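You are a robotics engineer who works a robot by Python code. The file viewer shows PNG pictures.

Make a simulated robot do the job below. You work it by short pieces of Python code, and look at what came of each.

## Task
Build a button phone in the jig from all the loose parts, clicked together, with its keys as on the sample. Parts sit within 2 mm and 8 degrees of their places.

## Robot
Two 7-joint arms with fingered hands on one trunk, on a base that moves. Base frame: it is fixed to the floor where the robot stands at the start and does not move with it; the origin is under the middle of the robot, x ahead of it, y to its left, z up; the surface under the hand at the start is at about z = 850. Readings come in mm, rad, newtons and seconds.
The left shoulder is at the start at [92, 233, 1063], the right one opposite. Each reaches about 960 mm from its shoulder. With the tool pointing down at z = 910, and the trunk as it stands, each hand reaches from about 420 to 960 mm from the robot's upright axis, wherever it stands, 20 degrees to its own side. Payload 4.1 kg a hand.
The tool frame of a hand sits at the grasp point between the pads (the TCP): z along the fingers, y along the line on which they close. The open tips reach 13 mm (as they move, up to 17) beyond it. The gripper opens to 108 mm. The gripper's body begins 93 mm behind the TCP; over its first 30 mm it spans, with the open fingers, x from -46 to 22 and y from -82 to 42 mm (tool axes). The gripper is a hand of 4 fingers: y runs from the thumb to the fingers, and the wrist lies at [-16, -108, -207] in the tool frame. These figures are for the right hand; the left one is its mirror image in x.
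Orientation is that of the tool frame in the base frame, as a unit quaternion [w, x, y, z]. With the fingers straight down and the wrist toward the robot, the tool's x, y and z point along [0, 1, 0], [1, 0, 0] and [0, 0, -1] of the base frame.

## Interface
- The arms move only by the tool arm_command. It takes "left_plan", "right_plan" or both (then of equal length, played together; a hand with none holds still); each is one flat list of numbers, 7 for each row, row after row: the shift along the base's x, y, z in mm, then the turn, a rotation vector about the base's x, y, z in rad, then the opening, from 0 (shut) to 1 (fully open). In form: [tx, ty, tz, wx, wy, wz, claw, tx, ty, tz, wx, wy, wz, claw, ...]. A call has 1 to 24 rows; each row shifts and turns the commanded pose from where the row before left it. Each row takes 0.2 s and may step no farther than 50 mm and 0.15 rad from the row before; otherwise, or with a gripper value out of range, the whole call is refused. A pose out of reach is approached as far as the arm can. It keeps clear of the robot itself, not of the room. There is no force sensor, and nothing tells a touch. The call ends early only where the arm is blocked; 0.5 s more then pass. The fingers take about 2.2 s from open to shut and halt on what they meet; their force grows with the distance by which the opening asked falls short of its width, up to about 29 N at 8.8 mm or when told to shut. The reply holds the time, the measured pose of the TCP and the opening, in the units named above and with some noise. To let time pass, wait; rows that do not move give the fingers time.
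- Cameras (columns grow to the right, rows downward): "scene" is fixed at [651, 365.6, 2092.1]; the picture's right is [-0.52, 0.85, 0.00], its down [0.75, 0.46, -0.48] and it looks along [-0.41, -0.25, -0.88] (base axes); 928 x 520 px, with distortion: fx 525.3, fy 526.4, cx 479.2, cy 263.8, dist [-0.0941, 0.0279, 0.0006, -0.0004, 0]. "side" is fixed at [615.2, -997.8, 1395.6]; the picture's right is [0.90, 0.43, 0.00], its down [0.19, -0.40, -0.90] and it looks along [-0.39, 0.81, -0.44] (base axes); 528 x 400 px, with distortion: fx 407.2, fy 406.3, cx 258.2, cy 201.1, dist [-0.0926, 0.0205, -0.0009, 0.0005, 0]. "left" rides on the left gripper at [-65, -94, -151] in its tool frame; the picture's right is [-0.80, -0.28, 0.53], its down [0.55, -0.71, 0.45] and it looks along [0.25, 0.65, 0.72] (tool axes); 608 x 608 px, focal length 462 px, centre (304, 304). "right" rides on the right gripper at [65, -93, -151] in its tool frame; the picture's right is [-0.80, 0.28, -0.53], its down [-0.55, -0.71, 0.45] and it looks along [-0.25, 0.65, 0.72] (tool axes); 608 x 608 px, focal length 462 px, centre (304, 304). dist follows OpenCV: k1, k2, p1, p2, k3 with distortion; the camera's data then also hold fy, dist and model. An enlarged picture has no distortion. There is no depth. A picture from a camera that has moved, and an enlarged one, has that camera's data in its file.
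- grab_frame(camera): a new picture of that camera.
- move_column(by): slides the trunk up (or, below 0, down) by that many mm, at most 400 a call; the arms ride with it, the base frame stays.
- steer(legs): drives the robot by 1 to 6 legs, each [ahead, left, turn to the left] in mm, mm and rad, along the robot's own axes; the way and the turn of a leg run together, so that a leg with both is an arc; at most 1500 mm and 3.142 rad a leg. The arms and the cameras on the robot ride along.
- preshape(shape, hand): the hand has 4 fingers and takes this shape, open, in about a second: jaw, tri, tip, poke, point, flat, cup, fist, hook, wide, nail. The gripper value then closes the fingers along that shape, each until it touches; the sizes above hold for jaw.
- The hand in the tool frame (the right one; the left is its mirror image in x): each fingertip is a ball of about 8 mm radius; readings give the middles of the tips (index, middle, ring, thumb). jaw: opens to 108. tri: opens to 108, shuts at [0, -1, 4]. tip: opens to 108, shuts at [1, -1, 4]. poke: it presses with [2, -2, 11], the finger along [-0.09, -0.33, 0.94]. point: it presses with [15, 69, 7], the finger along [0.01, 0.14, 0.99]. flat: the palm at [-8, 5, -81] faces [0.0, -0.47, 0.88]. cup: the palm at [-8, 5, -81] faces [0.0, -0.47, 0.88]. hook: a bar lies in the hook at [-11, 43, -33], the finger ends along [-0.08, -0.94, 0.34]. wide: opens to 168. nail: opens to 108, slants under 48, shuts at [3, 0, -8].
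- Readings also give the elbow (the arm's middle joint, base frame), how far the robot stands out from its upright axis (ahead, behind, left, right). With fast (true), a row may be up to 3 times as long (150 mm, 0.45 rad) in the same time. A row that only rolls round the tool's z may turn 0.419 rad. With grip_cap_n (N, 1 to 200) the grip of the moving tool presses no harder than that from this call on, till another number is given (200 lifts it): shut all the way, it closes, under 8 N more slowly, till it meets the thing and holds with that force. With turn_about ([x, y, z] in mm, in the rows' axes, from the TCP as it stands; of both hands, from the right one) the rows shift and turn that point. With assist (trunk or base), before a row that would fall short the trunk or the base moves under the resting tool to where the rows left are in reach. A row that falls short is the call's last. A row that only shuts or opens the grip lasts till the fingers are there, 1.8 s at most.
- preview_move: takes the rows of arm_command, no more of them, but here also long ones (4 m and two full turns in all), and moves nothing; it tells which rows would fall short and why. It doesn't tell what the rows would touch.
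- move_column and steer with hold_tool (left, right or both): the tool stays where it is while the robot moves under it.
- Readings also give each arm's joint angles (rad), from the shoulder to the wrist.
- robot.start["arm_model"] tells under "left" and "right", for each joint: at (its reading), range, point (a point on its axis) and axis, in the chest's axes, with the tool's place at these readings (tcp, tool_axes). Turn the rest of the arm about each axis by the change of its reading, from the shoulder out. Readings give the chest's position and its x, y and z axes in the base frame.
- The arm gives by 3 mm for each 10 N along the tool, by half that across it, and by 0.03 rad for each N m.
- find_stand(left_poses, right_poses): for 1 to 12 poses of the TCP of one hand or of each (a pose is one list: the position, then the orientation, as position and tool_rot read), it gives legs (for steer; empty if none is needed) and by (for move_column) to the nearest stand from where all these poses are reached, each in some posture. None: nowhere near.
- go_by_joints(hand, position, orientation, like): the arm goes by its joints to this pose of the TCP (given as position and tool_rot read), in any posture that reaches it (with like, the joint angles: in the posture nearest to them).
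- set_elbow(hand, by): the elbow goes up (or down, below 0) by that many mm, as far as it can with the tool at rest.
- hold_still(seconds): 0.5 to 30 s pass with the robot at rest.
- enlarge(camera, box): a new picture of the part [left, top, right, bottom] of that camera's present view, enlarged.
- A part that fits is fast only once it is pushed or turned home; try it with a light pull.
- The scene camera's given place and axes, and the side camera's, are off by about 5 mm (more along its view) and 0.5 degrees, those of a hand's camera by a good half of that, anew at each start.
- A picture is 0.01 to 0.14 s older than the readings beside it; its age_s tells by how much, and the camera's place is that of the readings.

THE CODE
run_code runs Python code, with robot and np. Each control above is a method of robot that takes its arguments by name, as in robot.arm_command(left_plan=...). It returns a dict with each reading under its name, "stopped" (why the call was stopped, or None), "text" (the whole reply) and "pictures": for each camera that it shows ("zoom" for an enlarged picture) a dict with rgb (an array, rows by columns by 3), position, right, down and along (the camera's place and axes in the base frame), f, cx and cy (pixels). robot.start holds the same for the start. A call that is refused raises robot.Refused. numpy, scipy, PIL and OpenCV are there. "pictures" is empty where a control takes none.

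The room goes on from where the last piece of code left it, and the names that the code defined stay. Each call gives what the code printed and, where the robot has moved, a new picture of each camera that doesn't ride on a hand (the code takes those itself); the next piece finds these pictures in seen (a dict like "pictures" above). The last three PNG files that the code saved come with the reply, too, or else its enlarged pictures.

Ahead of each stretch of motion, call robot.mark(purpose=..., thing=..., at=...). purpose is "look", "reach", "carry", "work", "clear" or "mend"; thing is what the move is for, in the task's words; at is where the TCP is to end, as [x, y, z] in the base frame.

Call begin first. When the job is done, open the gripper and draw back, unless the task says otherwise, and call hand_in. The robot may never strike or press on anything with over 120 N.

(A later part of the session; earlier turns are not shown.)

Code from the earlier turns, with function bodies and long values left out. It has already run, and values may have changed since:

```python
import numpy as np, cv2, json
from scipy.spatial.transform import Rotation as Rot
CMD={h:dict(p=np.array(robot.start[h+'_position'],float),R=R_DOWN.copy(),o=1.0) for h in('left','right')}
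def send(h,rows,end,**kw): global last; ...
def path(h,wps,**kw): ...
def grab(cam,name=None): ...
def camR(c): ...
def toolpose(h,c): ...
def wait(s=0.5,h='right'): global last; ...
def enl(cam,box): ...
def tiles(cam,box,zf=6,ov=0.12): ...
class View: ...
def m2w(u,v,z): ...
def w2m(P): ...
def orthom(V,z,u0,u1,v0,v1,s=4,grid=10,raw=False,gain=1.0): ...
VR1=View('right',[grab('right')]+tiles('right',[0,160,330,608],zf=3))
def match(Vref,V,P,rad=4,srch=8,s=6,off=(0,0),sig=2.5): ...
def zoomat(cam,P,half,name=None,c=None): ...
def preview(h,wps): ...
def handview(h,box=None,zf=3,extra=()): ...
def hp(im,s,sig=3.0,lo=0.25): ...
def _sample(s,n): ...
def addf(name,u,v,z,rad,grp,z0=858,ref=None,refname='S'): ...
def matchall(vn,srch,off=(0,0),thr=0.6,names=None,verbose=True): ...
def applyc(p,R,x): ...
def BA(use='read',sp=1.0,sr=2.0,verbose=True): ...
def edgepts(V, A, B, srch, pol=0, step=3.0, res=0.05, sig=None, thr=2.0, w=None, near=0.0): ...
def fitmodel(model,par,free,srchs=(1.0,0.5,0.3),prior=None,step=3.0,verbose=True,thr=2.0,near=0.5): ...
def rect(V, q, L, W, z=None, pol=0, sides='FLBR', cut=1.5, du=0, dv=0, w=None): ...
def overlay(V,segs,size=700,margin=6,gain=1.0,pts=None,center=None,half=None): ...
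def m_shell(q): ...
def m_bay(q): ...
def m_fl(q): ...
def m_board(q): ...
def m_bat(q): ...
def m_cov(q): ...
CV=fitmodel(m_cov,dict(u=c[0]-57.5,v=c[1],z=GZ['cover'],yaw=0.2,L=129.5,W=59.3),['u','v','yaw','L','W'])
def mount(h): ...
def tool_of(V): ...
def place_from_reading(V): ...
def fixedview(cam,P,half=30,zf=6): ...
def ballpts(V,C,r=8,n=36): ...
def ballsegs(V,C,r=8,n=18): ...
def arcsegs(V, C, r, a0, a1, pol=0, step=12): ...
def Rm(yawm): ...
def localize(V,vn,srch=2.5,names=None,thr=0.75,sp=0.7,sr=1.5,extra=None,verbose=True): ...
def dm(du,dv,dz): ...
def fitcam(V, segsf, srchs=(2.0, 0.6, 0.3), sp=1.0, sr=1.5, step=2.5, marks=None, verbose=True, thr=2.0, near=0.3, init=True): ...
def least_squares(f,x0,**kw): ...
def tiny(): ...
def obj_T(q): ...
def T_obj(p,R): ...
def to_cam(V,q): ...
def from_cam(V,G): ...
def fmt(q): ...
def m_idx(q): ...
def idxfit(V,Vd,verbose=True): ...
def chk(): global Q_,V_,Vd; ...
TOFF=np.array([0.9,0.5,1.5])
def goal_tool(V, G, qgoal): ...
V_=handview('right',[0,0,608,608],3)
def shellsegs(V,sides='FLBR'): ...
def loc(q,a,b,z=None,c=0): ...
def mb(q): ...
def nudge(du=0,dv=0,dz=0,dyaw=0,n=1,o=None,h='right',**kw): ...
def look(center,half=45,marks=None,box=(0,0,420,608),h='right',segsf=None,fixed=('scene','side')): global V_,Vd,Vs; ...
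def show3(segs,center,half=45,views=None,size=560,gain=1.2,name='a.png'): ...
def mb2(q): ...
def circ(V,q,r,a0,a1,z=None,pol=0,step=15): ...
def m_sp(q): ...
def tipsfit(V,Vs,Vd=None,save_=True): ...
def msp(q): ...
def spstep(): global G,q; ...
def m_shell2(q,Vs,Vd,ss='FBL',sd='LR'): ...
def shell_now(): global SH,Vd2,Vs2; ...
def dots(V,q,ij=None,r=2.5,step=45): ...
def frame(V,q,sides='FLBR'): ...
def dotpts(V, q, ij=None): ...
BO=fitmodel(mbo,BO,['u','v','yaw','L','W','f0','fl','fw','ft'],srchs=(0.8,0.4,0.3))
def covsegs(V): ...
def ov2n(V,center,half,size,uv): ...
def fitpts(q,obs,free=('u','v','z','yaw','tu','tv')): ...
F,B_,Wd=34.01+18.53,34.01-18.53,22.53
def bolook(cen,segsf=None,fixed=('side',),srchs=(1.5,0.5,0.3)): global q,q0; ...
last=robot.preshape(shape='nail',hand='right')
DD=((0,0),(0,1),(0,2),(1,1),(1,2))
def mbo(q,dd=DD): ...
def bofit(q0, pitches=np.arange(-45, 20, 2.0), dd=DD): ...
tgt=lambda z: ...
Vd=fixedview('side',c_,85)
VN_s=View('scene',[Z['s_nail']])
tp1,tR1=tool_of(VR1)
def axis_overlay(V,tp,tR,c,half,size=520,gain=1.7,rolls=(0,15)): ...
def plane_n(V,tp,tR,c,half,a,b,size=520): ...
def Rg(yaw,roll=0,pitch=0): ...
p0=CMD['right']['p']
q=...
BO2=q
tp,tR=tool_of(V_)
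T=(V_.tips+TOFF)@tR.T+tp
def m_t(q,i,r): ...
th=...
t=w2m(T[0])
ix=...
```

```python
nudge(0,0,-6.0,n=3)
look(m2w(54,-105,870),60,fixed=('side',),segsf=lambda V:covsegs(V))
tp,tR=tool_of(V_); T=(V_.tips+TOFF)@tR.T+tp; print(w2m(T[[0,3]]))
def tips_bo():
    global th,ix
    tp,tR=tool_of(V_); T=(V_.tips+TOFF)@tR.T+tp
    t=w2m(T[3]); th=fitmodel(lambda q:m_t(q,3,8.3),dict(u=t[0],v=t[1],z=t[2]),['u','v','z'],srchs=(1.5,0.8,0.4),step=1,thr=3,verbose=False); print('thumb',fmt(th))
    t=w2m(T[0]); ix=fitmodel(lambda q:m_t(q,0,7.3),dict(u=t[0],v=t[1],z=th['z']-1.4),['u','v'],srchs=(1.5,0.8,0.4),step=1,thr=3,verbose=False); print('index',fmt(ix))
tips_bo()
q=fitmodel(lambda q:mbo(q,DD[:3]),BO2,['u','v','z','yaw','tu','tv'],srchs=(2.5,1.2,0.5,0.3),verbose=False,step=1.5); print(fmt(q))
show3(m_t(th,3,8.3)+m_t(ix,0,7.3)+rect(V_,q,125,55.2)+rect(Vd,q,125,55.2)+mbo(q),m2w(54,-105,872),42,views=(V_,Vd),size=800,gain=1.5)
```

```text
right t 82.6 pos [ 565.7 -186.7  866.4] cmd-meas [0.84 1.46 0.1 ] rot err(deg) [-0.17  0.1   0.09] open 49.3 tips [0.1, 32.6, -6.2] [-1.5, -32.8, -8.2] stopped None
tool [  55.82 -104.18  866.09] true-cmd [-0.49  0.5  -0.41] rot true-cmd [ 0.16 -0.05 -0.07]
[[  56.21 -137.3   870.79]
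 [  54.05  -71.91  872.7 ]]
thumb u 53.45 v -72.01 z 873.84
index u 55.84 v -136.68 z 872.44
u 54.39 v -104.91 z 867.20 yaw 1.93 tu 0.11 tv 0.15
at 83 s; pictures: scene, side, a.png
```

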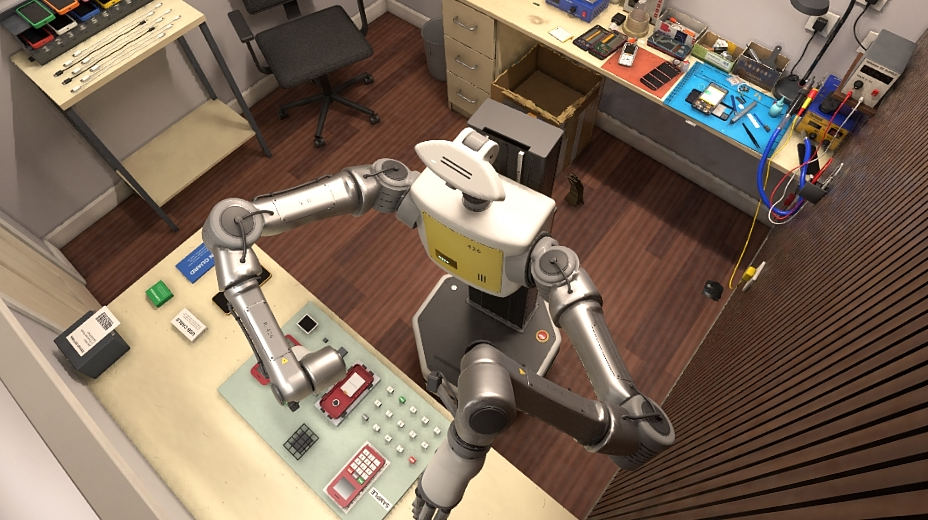

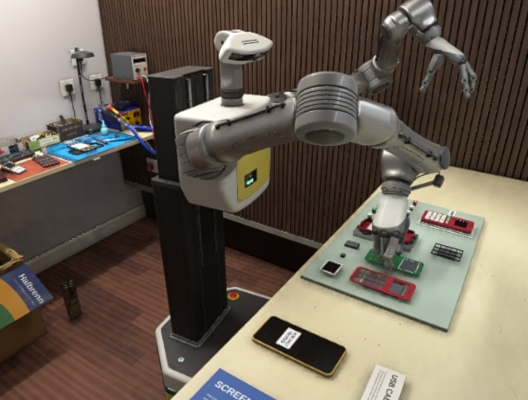

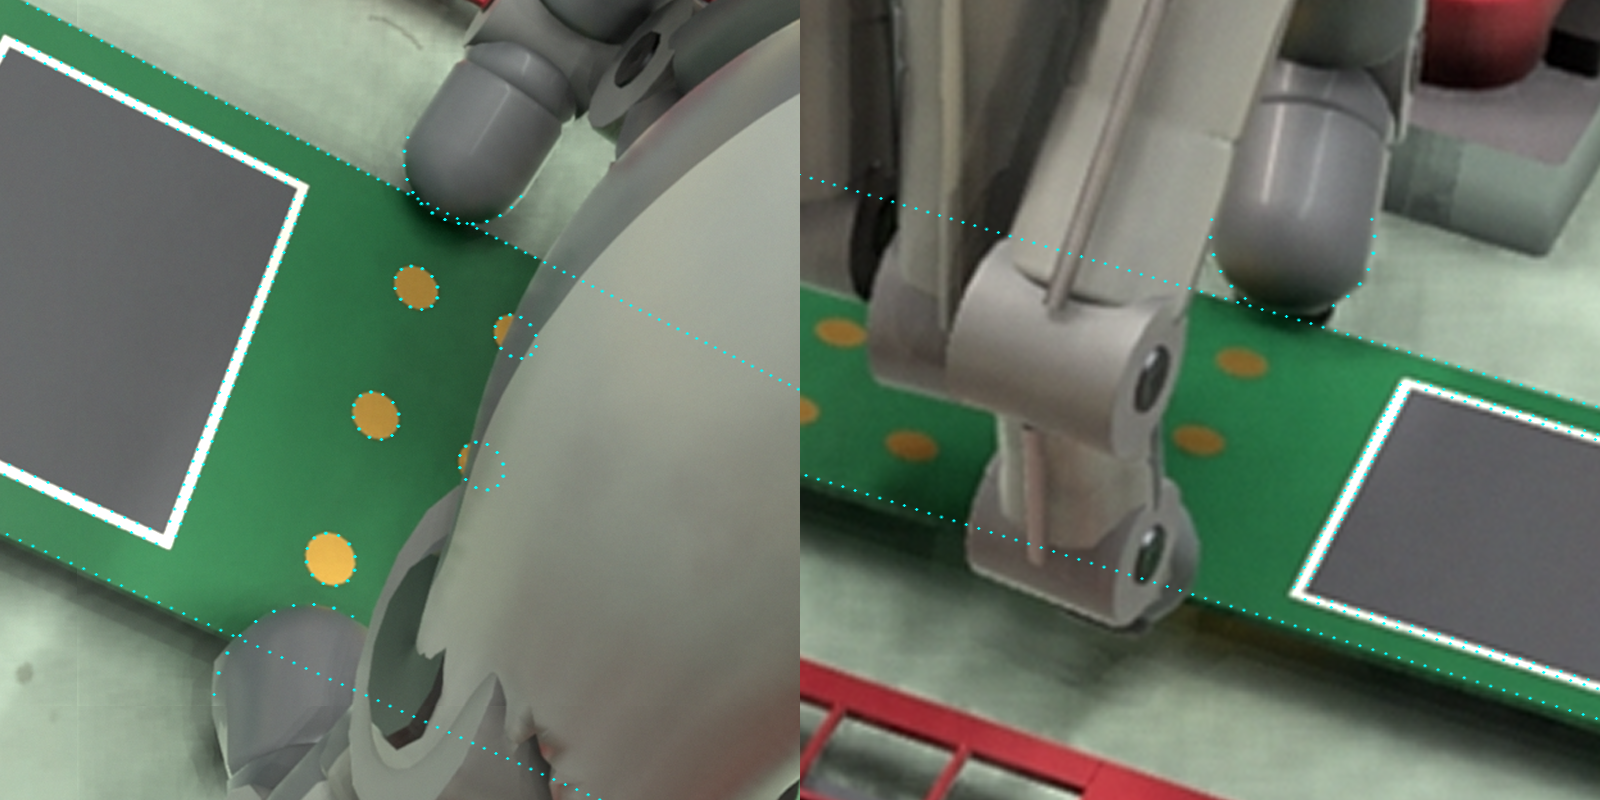

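```python
p0=CMD['right']['p']
path('right',[dict(p=p0+dm(0,0,-1.2),n=1),dict(p=p0+dm(0,0,-2.4),o=0.0,n=1),dict(o=0.0,n=2)],grip_cap_n=12)
look(m2w(54,-105,870),60,fixed=('side',),segsf=lambda V:covsegs(V))
tips_bo()
q=fitmodel(lambda q:mbo(q,DD[:3]),BO2,['u','v','z','yaw','tu','tv'],srchs=(2.5,1.2,0.5,0.3),verbose=False,step=1.5); print(fmt(q))
show3(m_t(th,3,8.3)+m_t(ix,0,7.3)+rect(V_,q,125,55.2)+rect(Vd,q,125,55.2)+mbo(q),m2w(54,-105,872),42,views=(V_,Vd),size=800,gain=1.5)
```

```text
right t 83.5 pos [ 566.6 -184.3  864.6] cmd-meas [-0.06 -0.94 -0.5 ] rot err(deg) [-0.17  0.1   0.09] open 48.3 tips [-0.3, 31.3, -7.9] [-2.0, -32.7, -8.6] stopped None
tool [  55.92 -104.22  864.77] true-cmd [-0.39  0.46  0.67] rot true-cmd [ 0.16 -0.07 -0.08]
thumb u 53.75 v -72.61 z 872.76
index u 56.01 v -136.35 z 871.36
u 54.55 v -104.93 z 867.18 yaw 1.91 tu 0.08 tv 0.07
at 84 s; pictures: scene, side, a.png
```

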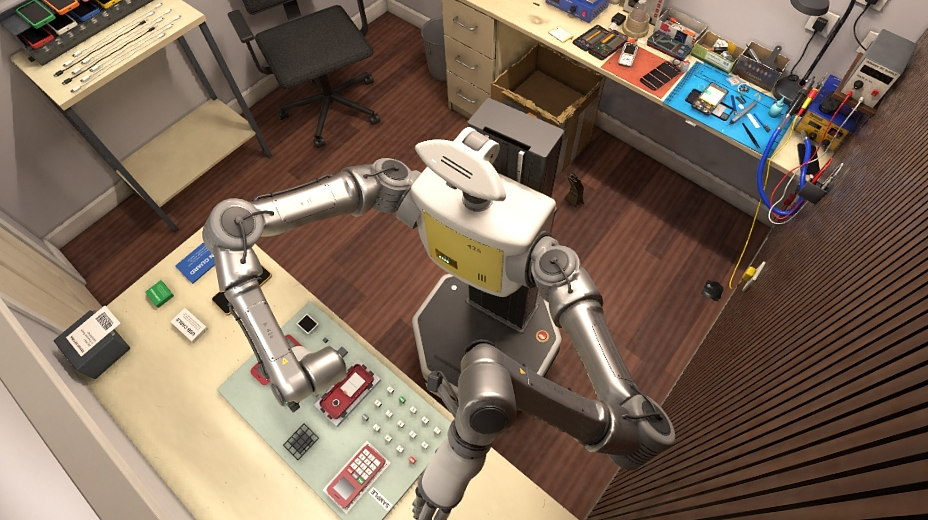

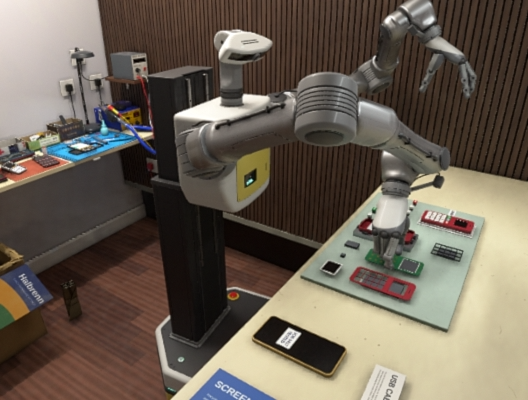

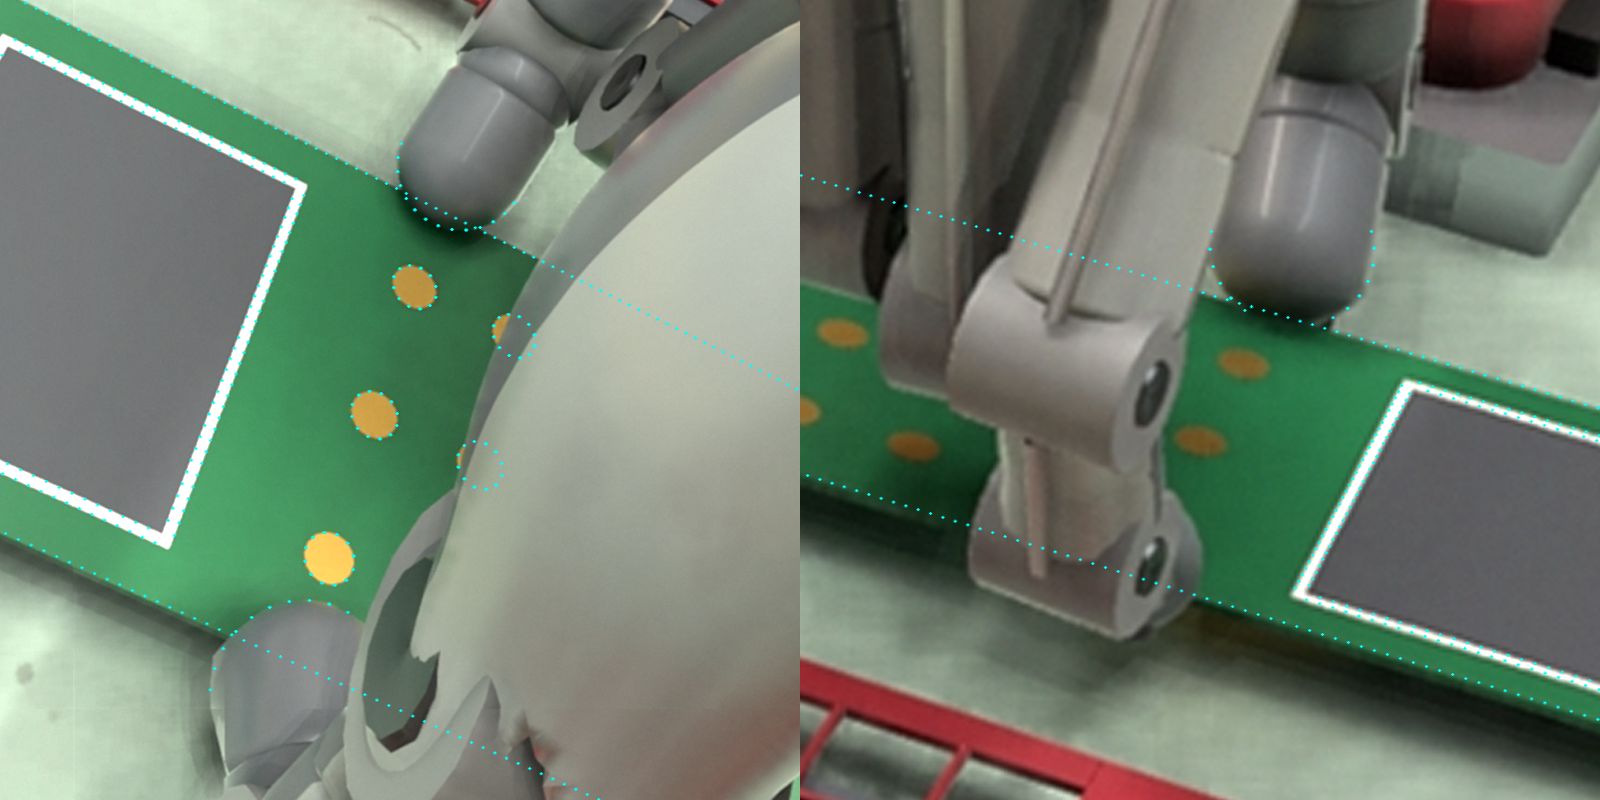

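```python
wait(1.0)
def bostat():
    global q
    look(m2w(54,-105,870),60,fixed=('side',),segsf=lambda V:covsegs(V))
    tips_bo()
    q=fitmodel(lambda q:mbo(q,DD[:3]),dict(BO2,**{k:q[k] for k in('u','v','z','yaw','tu','tv')}),['u','v','z','yaw','tu','tv'],srchs=(2.5,1.2,0.5,0.3),verbose=False,step=1.5); print(fmt(q))
    p,R=obj_T(q)
    for nm,t in(('thumb',th),('index',ix)):
        c=R.T@(m2w(t['u'],t['v'],t['z'])-p); print(nm,'along %.2f outside %.2f above %.2f dist %.2f'%(c[0],abs(c[1])-27.62,c[2],np.hypot(abs(c[1])-27.62,c[2])))
    show3(m_t(th,3,8.3)+m_t(ix,0,7.3)+rect(V_,q,125,55.2)+rect(Vd,q,125,55.2)+mbo(q),m2w(54,-105,q['z']+5),42,views=(V_,Vd),size=700,gain=1.5)
bostat()
```

```text
right t 84.5 pos [ 566.6 -184.3  864.5] cmd-meas [-0.06 -0.94 -0.4 ] rot err(deg) [-0.17  0.1  -0.02] open 48.0 tips [-0.3, 31.3, -7.9] [-1.7, -33.1, -8.9] stopped None
tool [  55.97 -104.35  864.63] true-cmd [-0.34  0.34  0.53] rot true-cmd [ 0.1  -0.04 -0.1 ]
thumb u 53.80 v -72.61 z 872.84
index u 56.08 v -136.28 z 871.44
u 54.58 v -104.94 z 867.21 yaw 1.92 tu 0.05 tv 0.09
thumb along 0.30 outside 4.73 above 5.58 dist 7.32
index along 0.45 outside 3.74 above 4.29 dist 5.69
at 85 s; pictures: scene, side, a.png
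```

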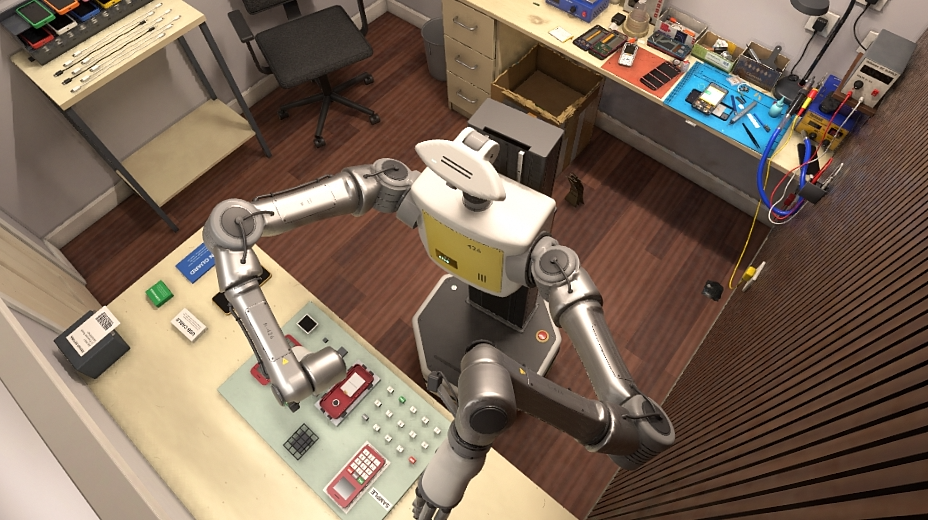

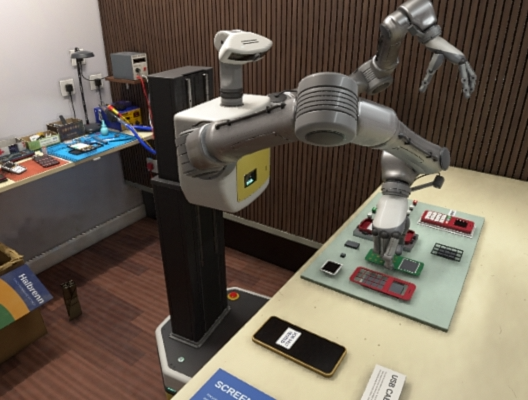

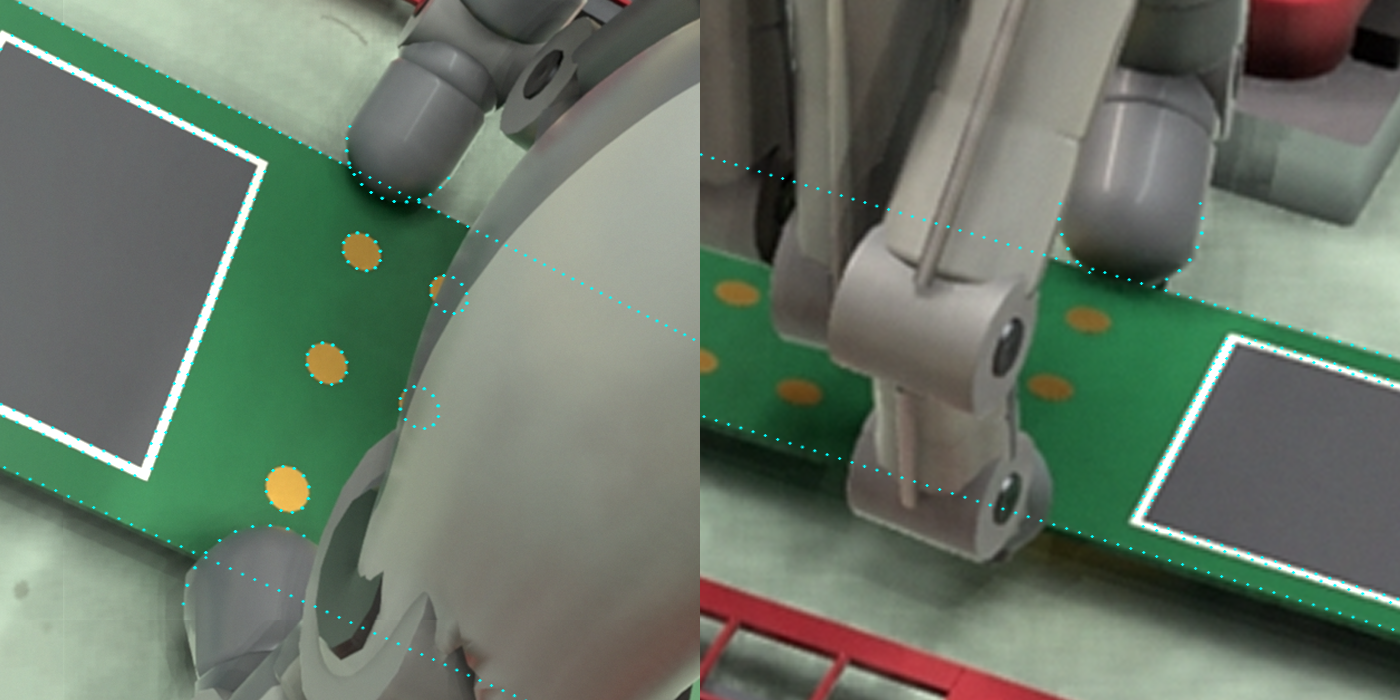

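```python
robot.mark(purpose='carry',thing='board',at=list(m2w(0,0,885)))
nudge(0,0,6.5,n=5,ease=False)
q=dict(q,z=q['z']+3.5)
bostat()
```

```text
right t 86.0 pos [ 566.6 -184.9  869.7] cmd-meas [-0.06 -0.34  0.9 ] rot err(deg) [-0.17  0.1   0.09] open 31.8 tips [2.4, 19.4, -9.9] [1.1, -21.1, -9.5] stopped None
tool [  56.81 -103.84  869.34] true-cmd [ 0.49  0.85 -1.26] rot true-cmd [ 0.18 -0.05 -0.06]
thumb u 57.46 v -83.47 z 877.90
index u 58.03 v -122.09 z 876.50
u 56.35 v -104.46 z 868.90 yaw 1.16 tu 4.75 tv -0.37
thumb along 2.27 outside -6.71 above 8.98 dist 11.21
index along 1.94 outside -9.92 above 7.35 dist 12.35
at 87 s; pictures: scene, side, a.png
```

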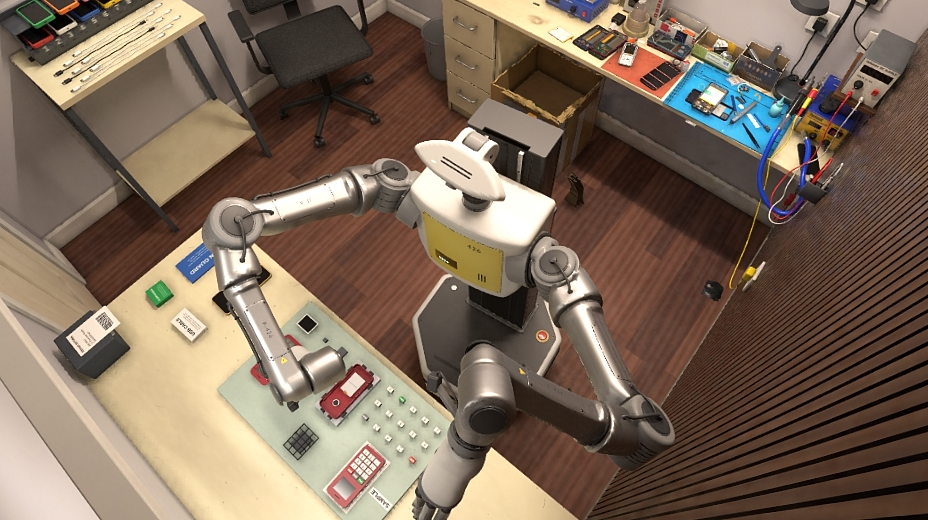

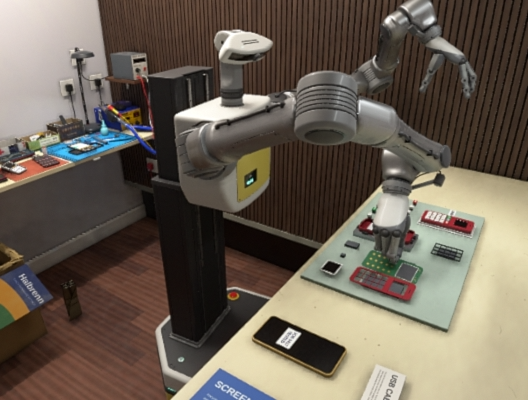

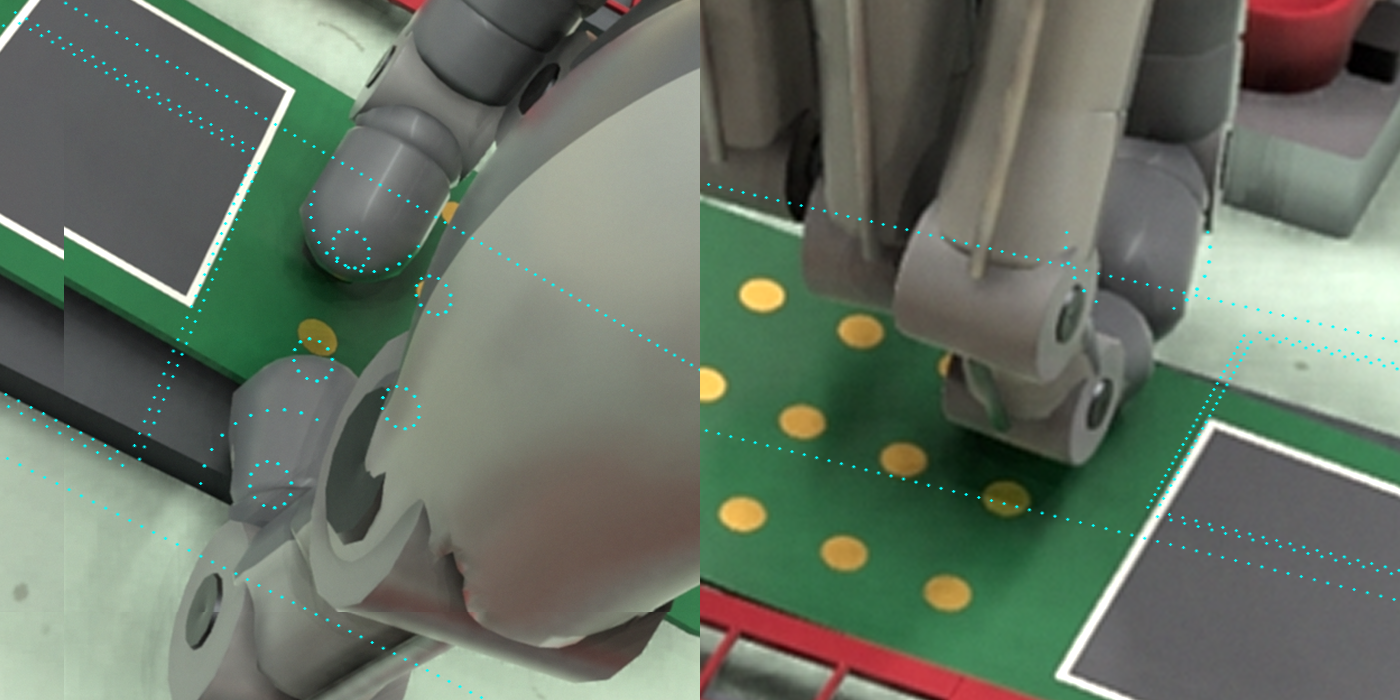

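```python
look(m2w(54,-140,866),90,fixed=('side','scene'))
cen=m2w(54,-140,866)
show3([],cen,85,views=(V_,Vd),size=800,gain=1.2)
print(last['right_opening'])
```

```text
tool [  56.81 -103.93  869.09] true-cmd [ 0.5   0.75 -1.51] rot true-cmd [ 0.14 -0.07 -0.08]
31.8
at 87 s; pictures: a.png
```

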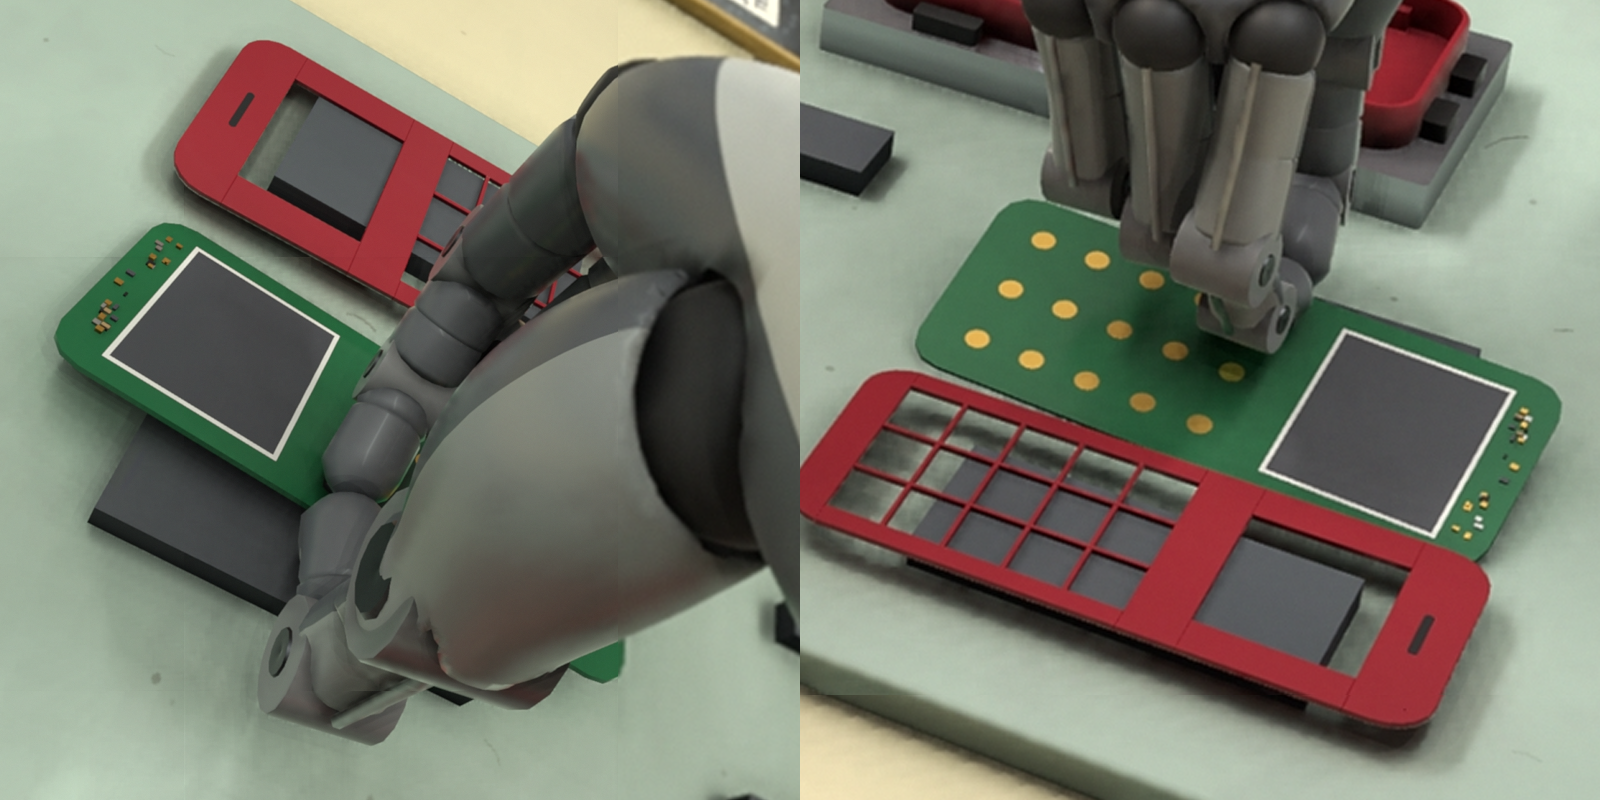

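```python
obs=[(V_,ab,ov2n(V_,cen,85,800,uv)) for ab,uv in(((F,-Wd),(197,247)),((B_,-Wd),(340,336)),((B_,Wd),(277,461)),((F,Wd),(102,355)))]+[(Vd,ab,ov2n(Vd,cen,85,800,uv)) for ab,uv in(((B_,Wd),(545,329)),((F,Wd),(716,391)),((F,-Wd),(636,537)),((B_,-Wd),(458,470)))]
q=fitpts(dict(BO,v=-130),obs)
def mbo(q,dd=DD,dside=()): return frame(V_,q)+dots(V_,q,dd,r=2.62,step=30)+frame(Vd,q)+dots(Vd,q,dside,r=2.62,step=30)
q=fitmodel(lambda q:mbo(q,(),((4,0),(4,1),(4,2),(3,1),(3,2),(2,2))),q,['u','v','z','yaw','tu','tv'],srchs=(0.8,0.5,0.3),verbose=False,step=1.5); print(fmt(q))
for ab in((62.5,27.6),(62.5,-27.6),(-62.5,27.6),(-62.5,-27.6),(0,27.6),(0,-27.6)): print(ab,w2m(loc(q,*ab)))
BO3=q
cv=fitmodel(lambda q:rect(V_,q,CV['L'],CV['W'],sides='FR',cut=11,pol=1,w=(1,-.5,-.5))+rect(Vd,q,CV['L'],CV['W'],sides='L',cut=11,pol=1,w=(1,-.5,-.5)),CV,['u','v','yaw'])
wait(0.5)
tp,tR=tool_of(V_); T=(np.array(last['right_fingertips'])+TOFF)@tR.T+tp; print(w2m(T[[0,3]]))
show3([s for V in(V_,Vd) for i,r in((0,7.3),(3,8.4)) for s in ballsegs(V,T[i],r)]+rect(V_,q,125,55.2)+rect(Vd,q,125,55.2),m2w(57,-105,873),28,views=(V_,Vd),size=700,gain=1.5)
```

```text
pts rms 0.16329065354027902
u 56.73 v -128.43 z 867.49 yaw -4.55 tu 0.10 tv 15.32
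(62.5, 27.6) [ 121.14 -106.85  874.89]
(62.5, -27.6) [ 116.93 -159.93  860.3 ]
(-62.5, 27.6) [ -3.47 -96.93 874.67]
(-62.5, -27.6) [  -7.67 -150.    860.09]
(0, 27.6) [  58.83 -101.89  874.78]
(0, -27.6) [  54.63 -154.96  860.2 ]
{'u': 57.68, 'v': -194.38, 'yaw': 0.26} | edges 12:0.00/0.01 22:-0.02/0.01 19:-0.19/0.03
right t 87.1 pos [ 566.6 -184.9  869.7] cmd-meas [-0.06 -0.34  0.9 ] rot err(deg) [-0.17  0.1   0.09] open 5.0 tips [4.0, 6.8, -10.4] [1.8, -7.5, -10.7] stopped None
[[  60.28 -111.24  878.63]
 [  58.    -96.95  878.62]]
at 87 s; pictures: scene, side, a.png
```

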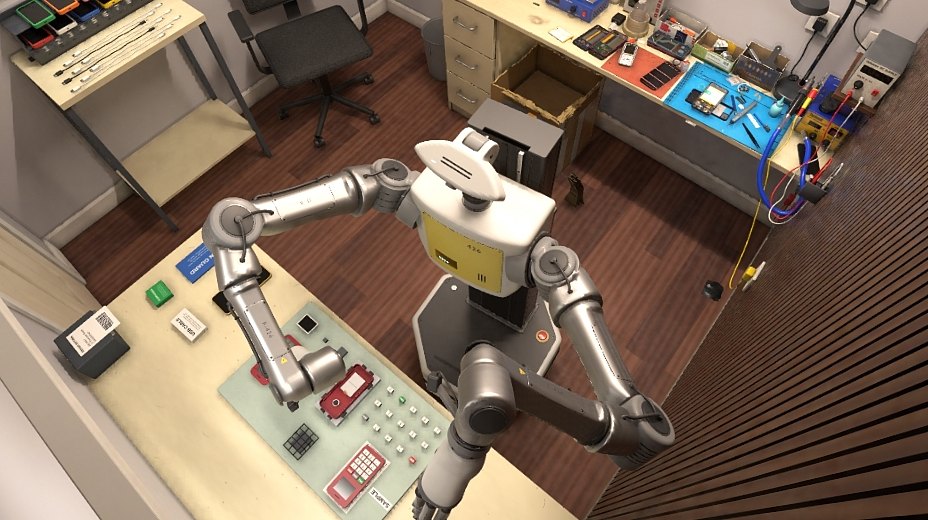

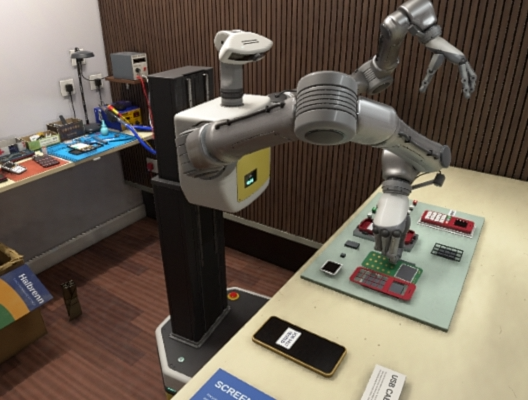

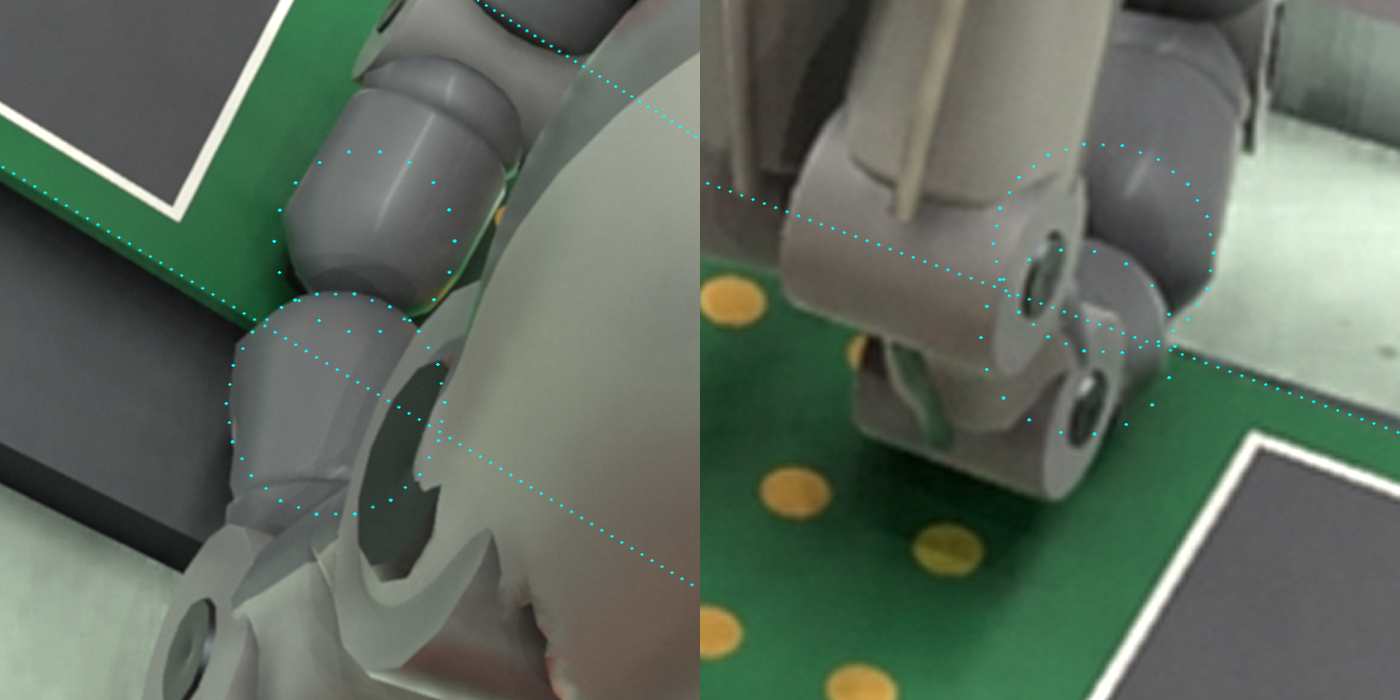

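```python
look(m2w(57,-108,873),25,fixed=('side','scene'))
def handzoom(V,P,half=18):
    c=V.pics[0]; n=V.norm(P); dep=((P-V.p)@V.R)[2]; uv=n*c['f']+[c['cx'],c['cy']]; h=max(half/dep*c['f'],50.7)
    V.pics.append(enl(V.cam,[uv[0]-h,uv[1]-h,uv[0]+h,uv[1]+h])); V.pics.sort(key=lambda p:p['f']); V.f=V.pics[-1]['f']
handzoom(V_,m2w(59,-106,876),20)
def m_i(q):
    C=m2w(q['u'],q['v'],q['z']); return arcsegs(V_,C,7.32,140,215)+arcsegs(V_,C,7.32,25,45)+arcsegs(Vd,C,7.32,-75,20)
ix=fitmodel(m_i,dict(u=60,v=-111.8,z=879.5),['u','v','z'],srchs=(1.5,0.8,0.4),step=1,thr=2); 
p,R=obj_T(BO3); print(R.T@(m2w(ix['u'],ix['v'],ix['z'])-p))
show3(m_i(ix)+rect(V_,BO3,125,55.2)+rect(Vd,BO3,125,55.2),m2w(59,-108,876),19,views=(V_,Vd),size=800,gain=1.9)
```

```text
tool [  56.82 -103.94  869.06] true-cmd [ 0.5   0.75 -1.54] rot true-cmd [ 0.14 -0.07 -0.08]
{'u': 60.04, 'v': -111.32, 'z': 878.88} | edges 2:0.05/0.04 2:-0.02/0.00 2:-0.05/0.01 2:0.15/0.11 2:-0.02/0.11 2:-0.25/0.02 2:-0.07/0.08 2:-0.02/0.00 2:-0.01/0.01 2:0.06/0.03 2:0.02/0.05 2:-0.02/0.03 2:-0.06/0.07 2:0.07/0.07
[ 1.96 19.71  6.41]
at 87 s; pictures: a.png
```

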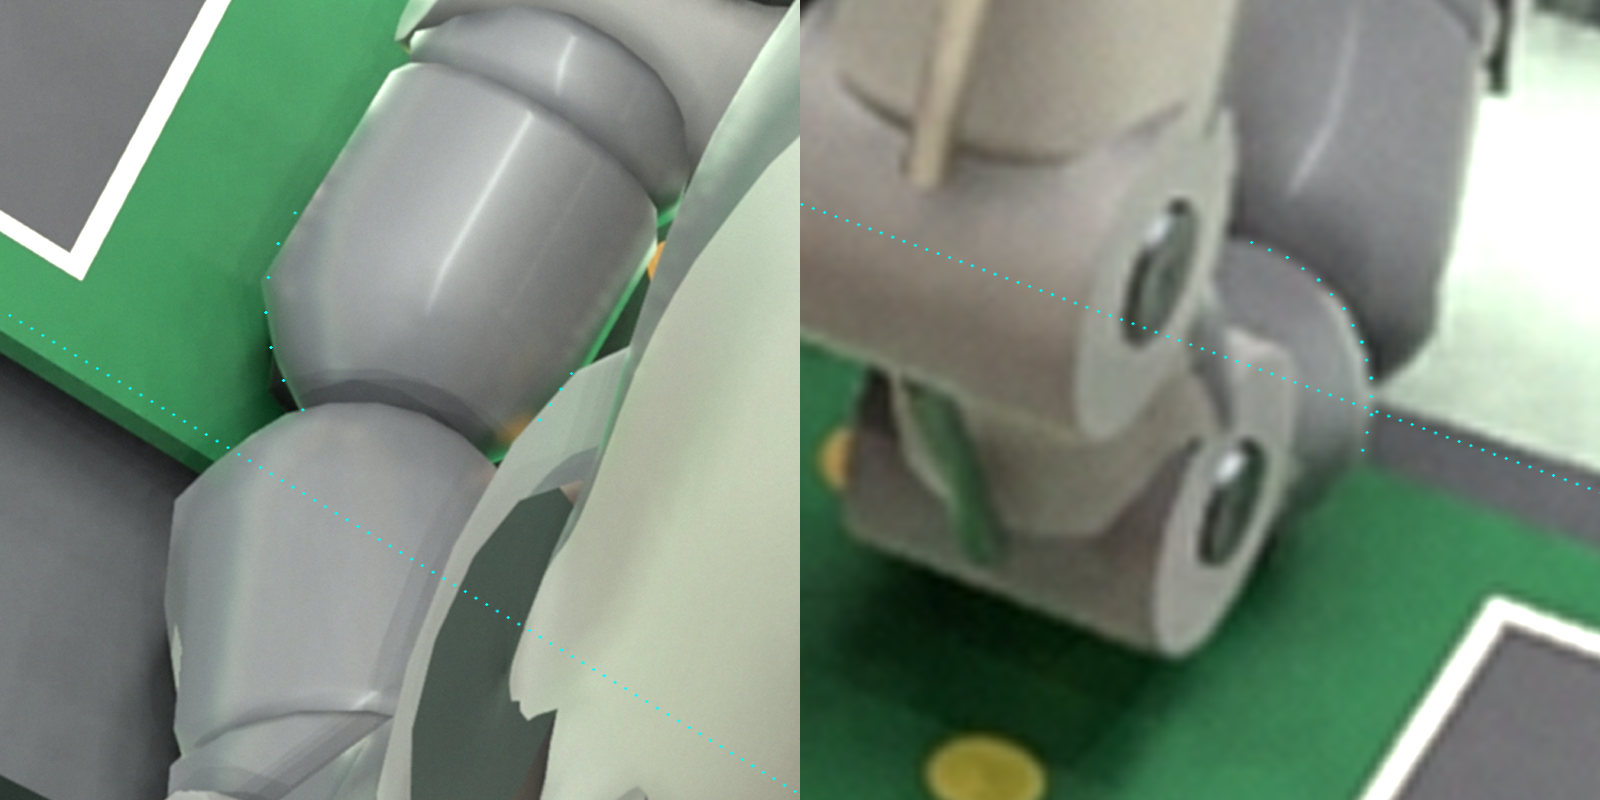

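```python
cen=m2w(54,-135,866); Vd=fixedview('side',cen,85)
q=fitmodel(lambda q:mbo(q,(),((4,0),(4,1),(4,2),(3,1),(3,2),(2,2))),dict(BO3,z=865.9,tv=12),['u','v','z','yaw','tu','tv'],srchs=(2.5,1.5,0.8,0.5,0.3),verbose=False,step=1.5); print(fmt(q))
for ab in((62.5,27.6),(62.5,-27.6),(-62.5,27.6),(-62.5,-27.6),(0,27.6),(0,-27.6)): print(ab,w2m(loc(q,*ab)))
BO3=q
show3(mbo(q,(),((4,0),(4,1),(4,2),(3,1),(3,2),(2,2)))+rect(V_,q,125,55.2)+rect(Vd,q,125,55.2),cen,80,views=(V_,Vd),size=750)
```

```text
u 56.69 v -129.55 z 866.06 yaw -4.85 tu -0.01 tv 12.59
(62.5, 27.6) [ 121.25 -108.    872.06]
(62.5, -27.6) [ 116.69 -161.68  860.03]
(-62.5, 27.6) [ -3.3  -97.42 872.09]
(-62.5, -27.6) [  -7.86 -151.1   860.06]
(0, 27.6) [  58.97 -102.71  872.08]
(0, -27.6) [  54.41 -156.39  860.05]
at 87 s; pictures: a.png
```

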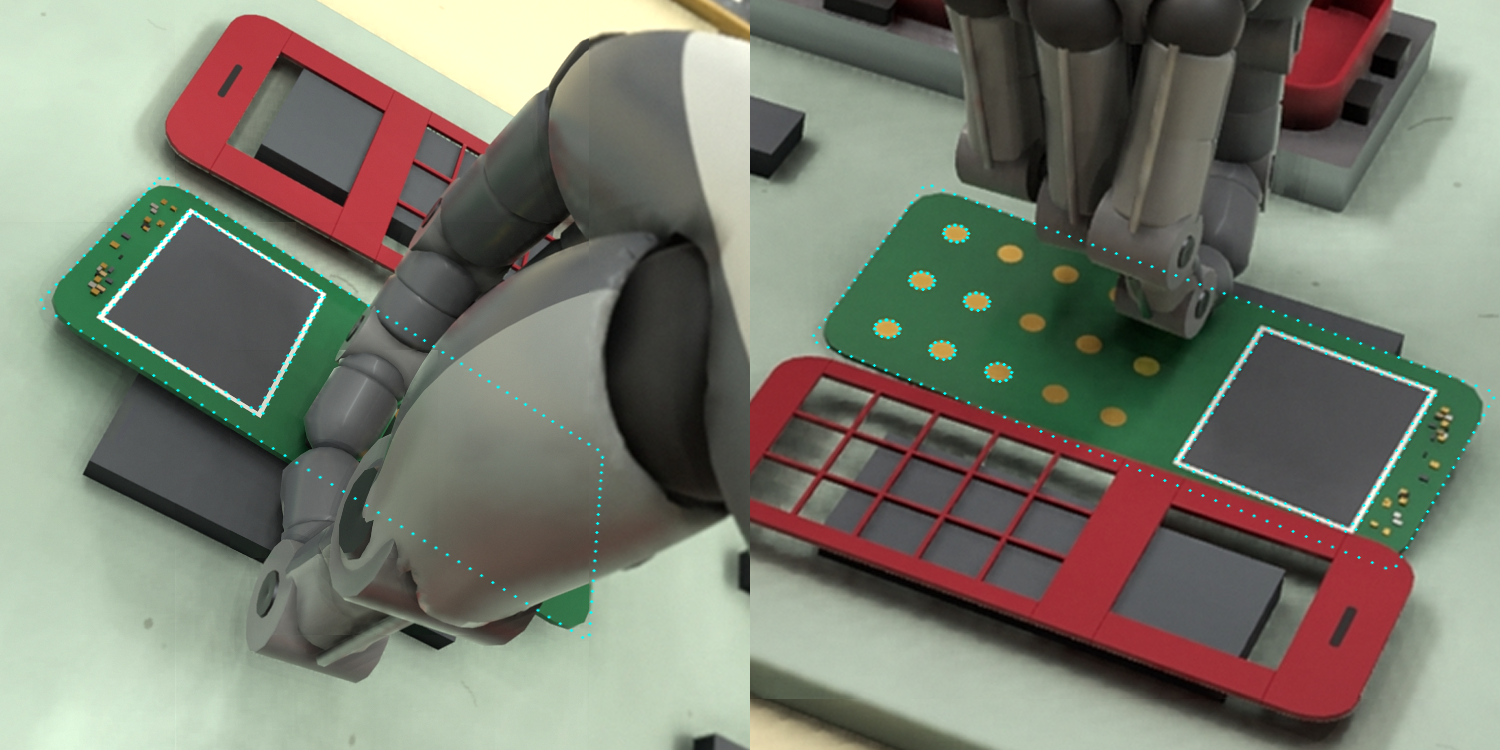

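```python
robot.mark(purpose='mend',thing='board',at=list(m2w(55,-88,867)))
p0=CMD['right']['p']; c0=w2m(p0); print(c0)
R0_=Rg(-90-4,7)
path('right',[dict(p=m2w(54,c0[1],877),o=0.03,n=2),dict(p=m2w(54,-113.5,876),R=R0_,n=2),dict(p=m2w(54,-113.5,868.3),n=4,ease=False),dict(p=m2w(54,-103.5,868.3),n=3,ease=False)])
cen=m2w(56,-118,868)
look(cen,80,fixed=('side',),segsf=lambda V:covsegs(V))
DS=((4,0),(4,1),(4,2),(3,1),(3,2))
def bosearch(q0,du=(0,),dv=(0,),dyaw=(0,),tus=(0,),tvs=(0,),dz=(0,)):
    best=None; g=np.array([(34.01+x,y,0) for x in np.linspace(-18,18,9) for y in(-22,22)]+[(34.01+x,y,0) for x in(-18,18) for y in np.linspace(-20,20,9)])
    cands=[dict(q0,u=q0['u']+a,v=q0['v']+b,yaw=q0['yaw']+c,tu=d,tv=e,z=q0['z']+f) for a in du for b in dv for c in dyaw for d in tus for e in tvs for f in dz]
    P=np.array([g@obj_T(c)[1].T+obj_T(c)[0] for c in cands]); sc=np.zeros(len(cands))
    for V in(V_,Vd):
        n=V.norm(P); lo,hi=n.reshape(-1,2).min(0),n.reshape(-1,2).max(0); dep=((P[0,0]-V.p)@V.R)[2]; st=0.3/dep
        X,Y=np.meshgrid(np.arange(lo[0]-5*st,hi[0]+5*st,st),np.arange(lo[1]-5*st,hi[1]+5*st,st)); im=V.sample(np.stack([X,Y],-1)).min(-1)
        th_=cv2.morphologyEx(im,cv2.MORPH_TOPHAT,np.ones((9,9),np.uint8)); th_=cv2.GaussianBlur(th_,(0,0),2.5)
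        ij=((n-[X[0,0],Y[0,0]])/st).round().astype(int); s=th_[ij[...,1],ij[...,0]].mean(1); sc+=s/s.max()
    return cands[int(np.argmax(sc))]
q=bosearch(dict(BO3,z=867.2,v=-124),du=np.arange(-4,4.1,1),dv=np.arange(-8,8.1,1),dyaw=np.arange(-4,4.1,1),tvs=(0,4,8,12),dz=(-1,0)); print(fmt(q))
q=fitmodel(lambda q:mbo(q,(),DS),q,['u','v','z','yaw','tu','tv'],srchs=(1.0,0.5,0.3),verbose=False,step=1.5); print(fmt(q))
show3(mbo(q,(),DS)+rect(V_,q,125,55.2)+rect(Vd,q,125,55.2),cen,80,views=(V_,Vd),size=700)
```

```text
[  56.32 -104.69  870.6 ]
right t 89.7 pos [ 565.  -184.6  867.9] cmd-meas [-0.57  0.87  0.4 ] rot err(deg) [ 0.2   0.25 -0.16] open 4.4 tips [3.0, 9.5, -8.0] [1.7, -9.7, -9.0] stopped None
tool [  54.55 -104.12  867.76] true-cmd [ 0.55 -0.62 -0.54] rot true-cmd [-0.2  -0.19  0.08]
u 54.69 v -132.00 z 867.20 yaw -5.85 tu 0.00 tv 8.00
u 54.56 v -134.28 z 867.56 yaw -4.56 tu 0.43 tv 5.64
at 90 s; pictures: scene, side, a.png
```

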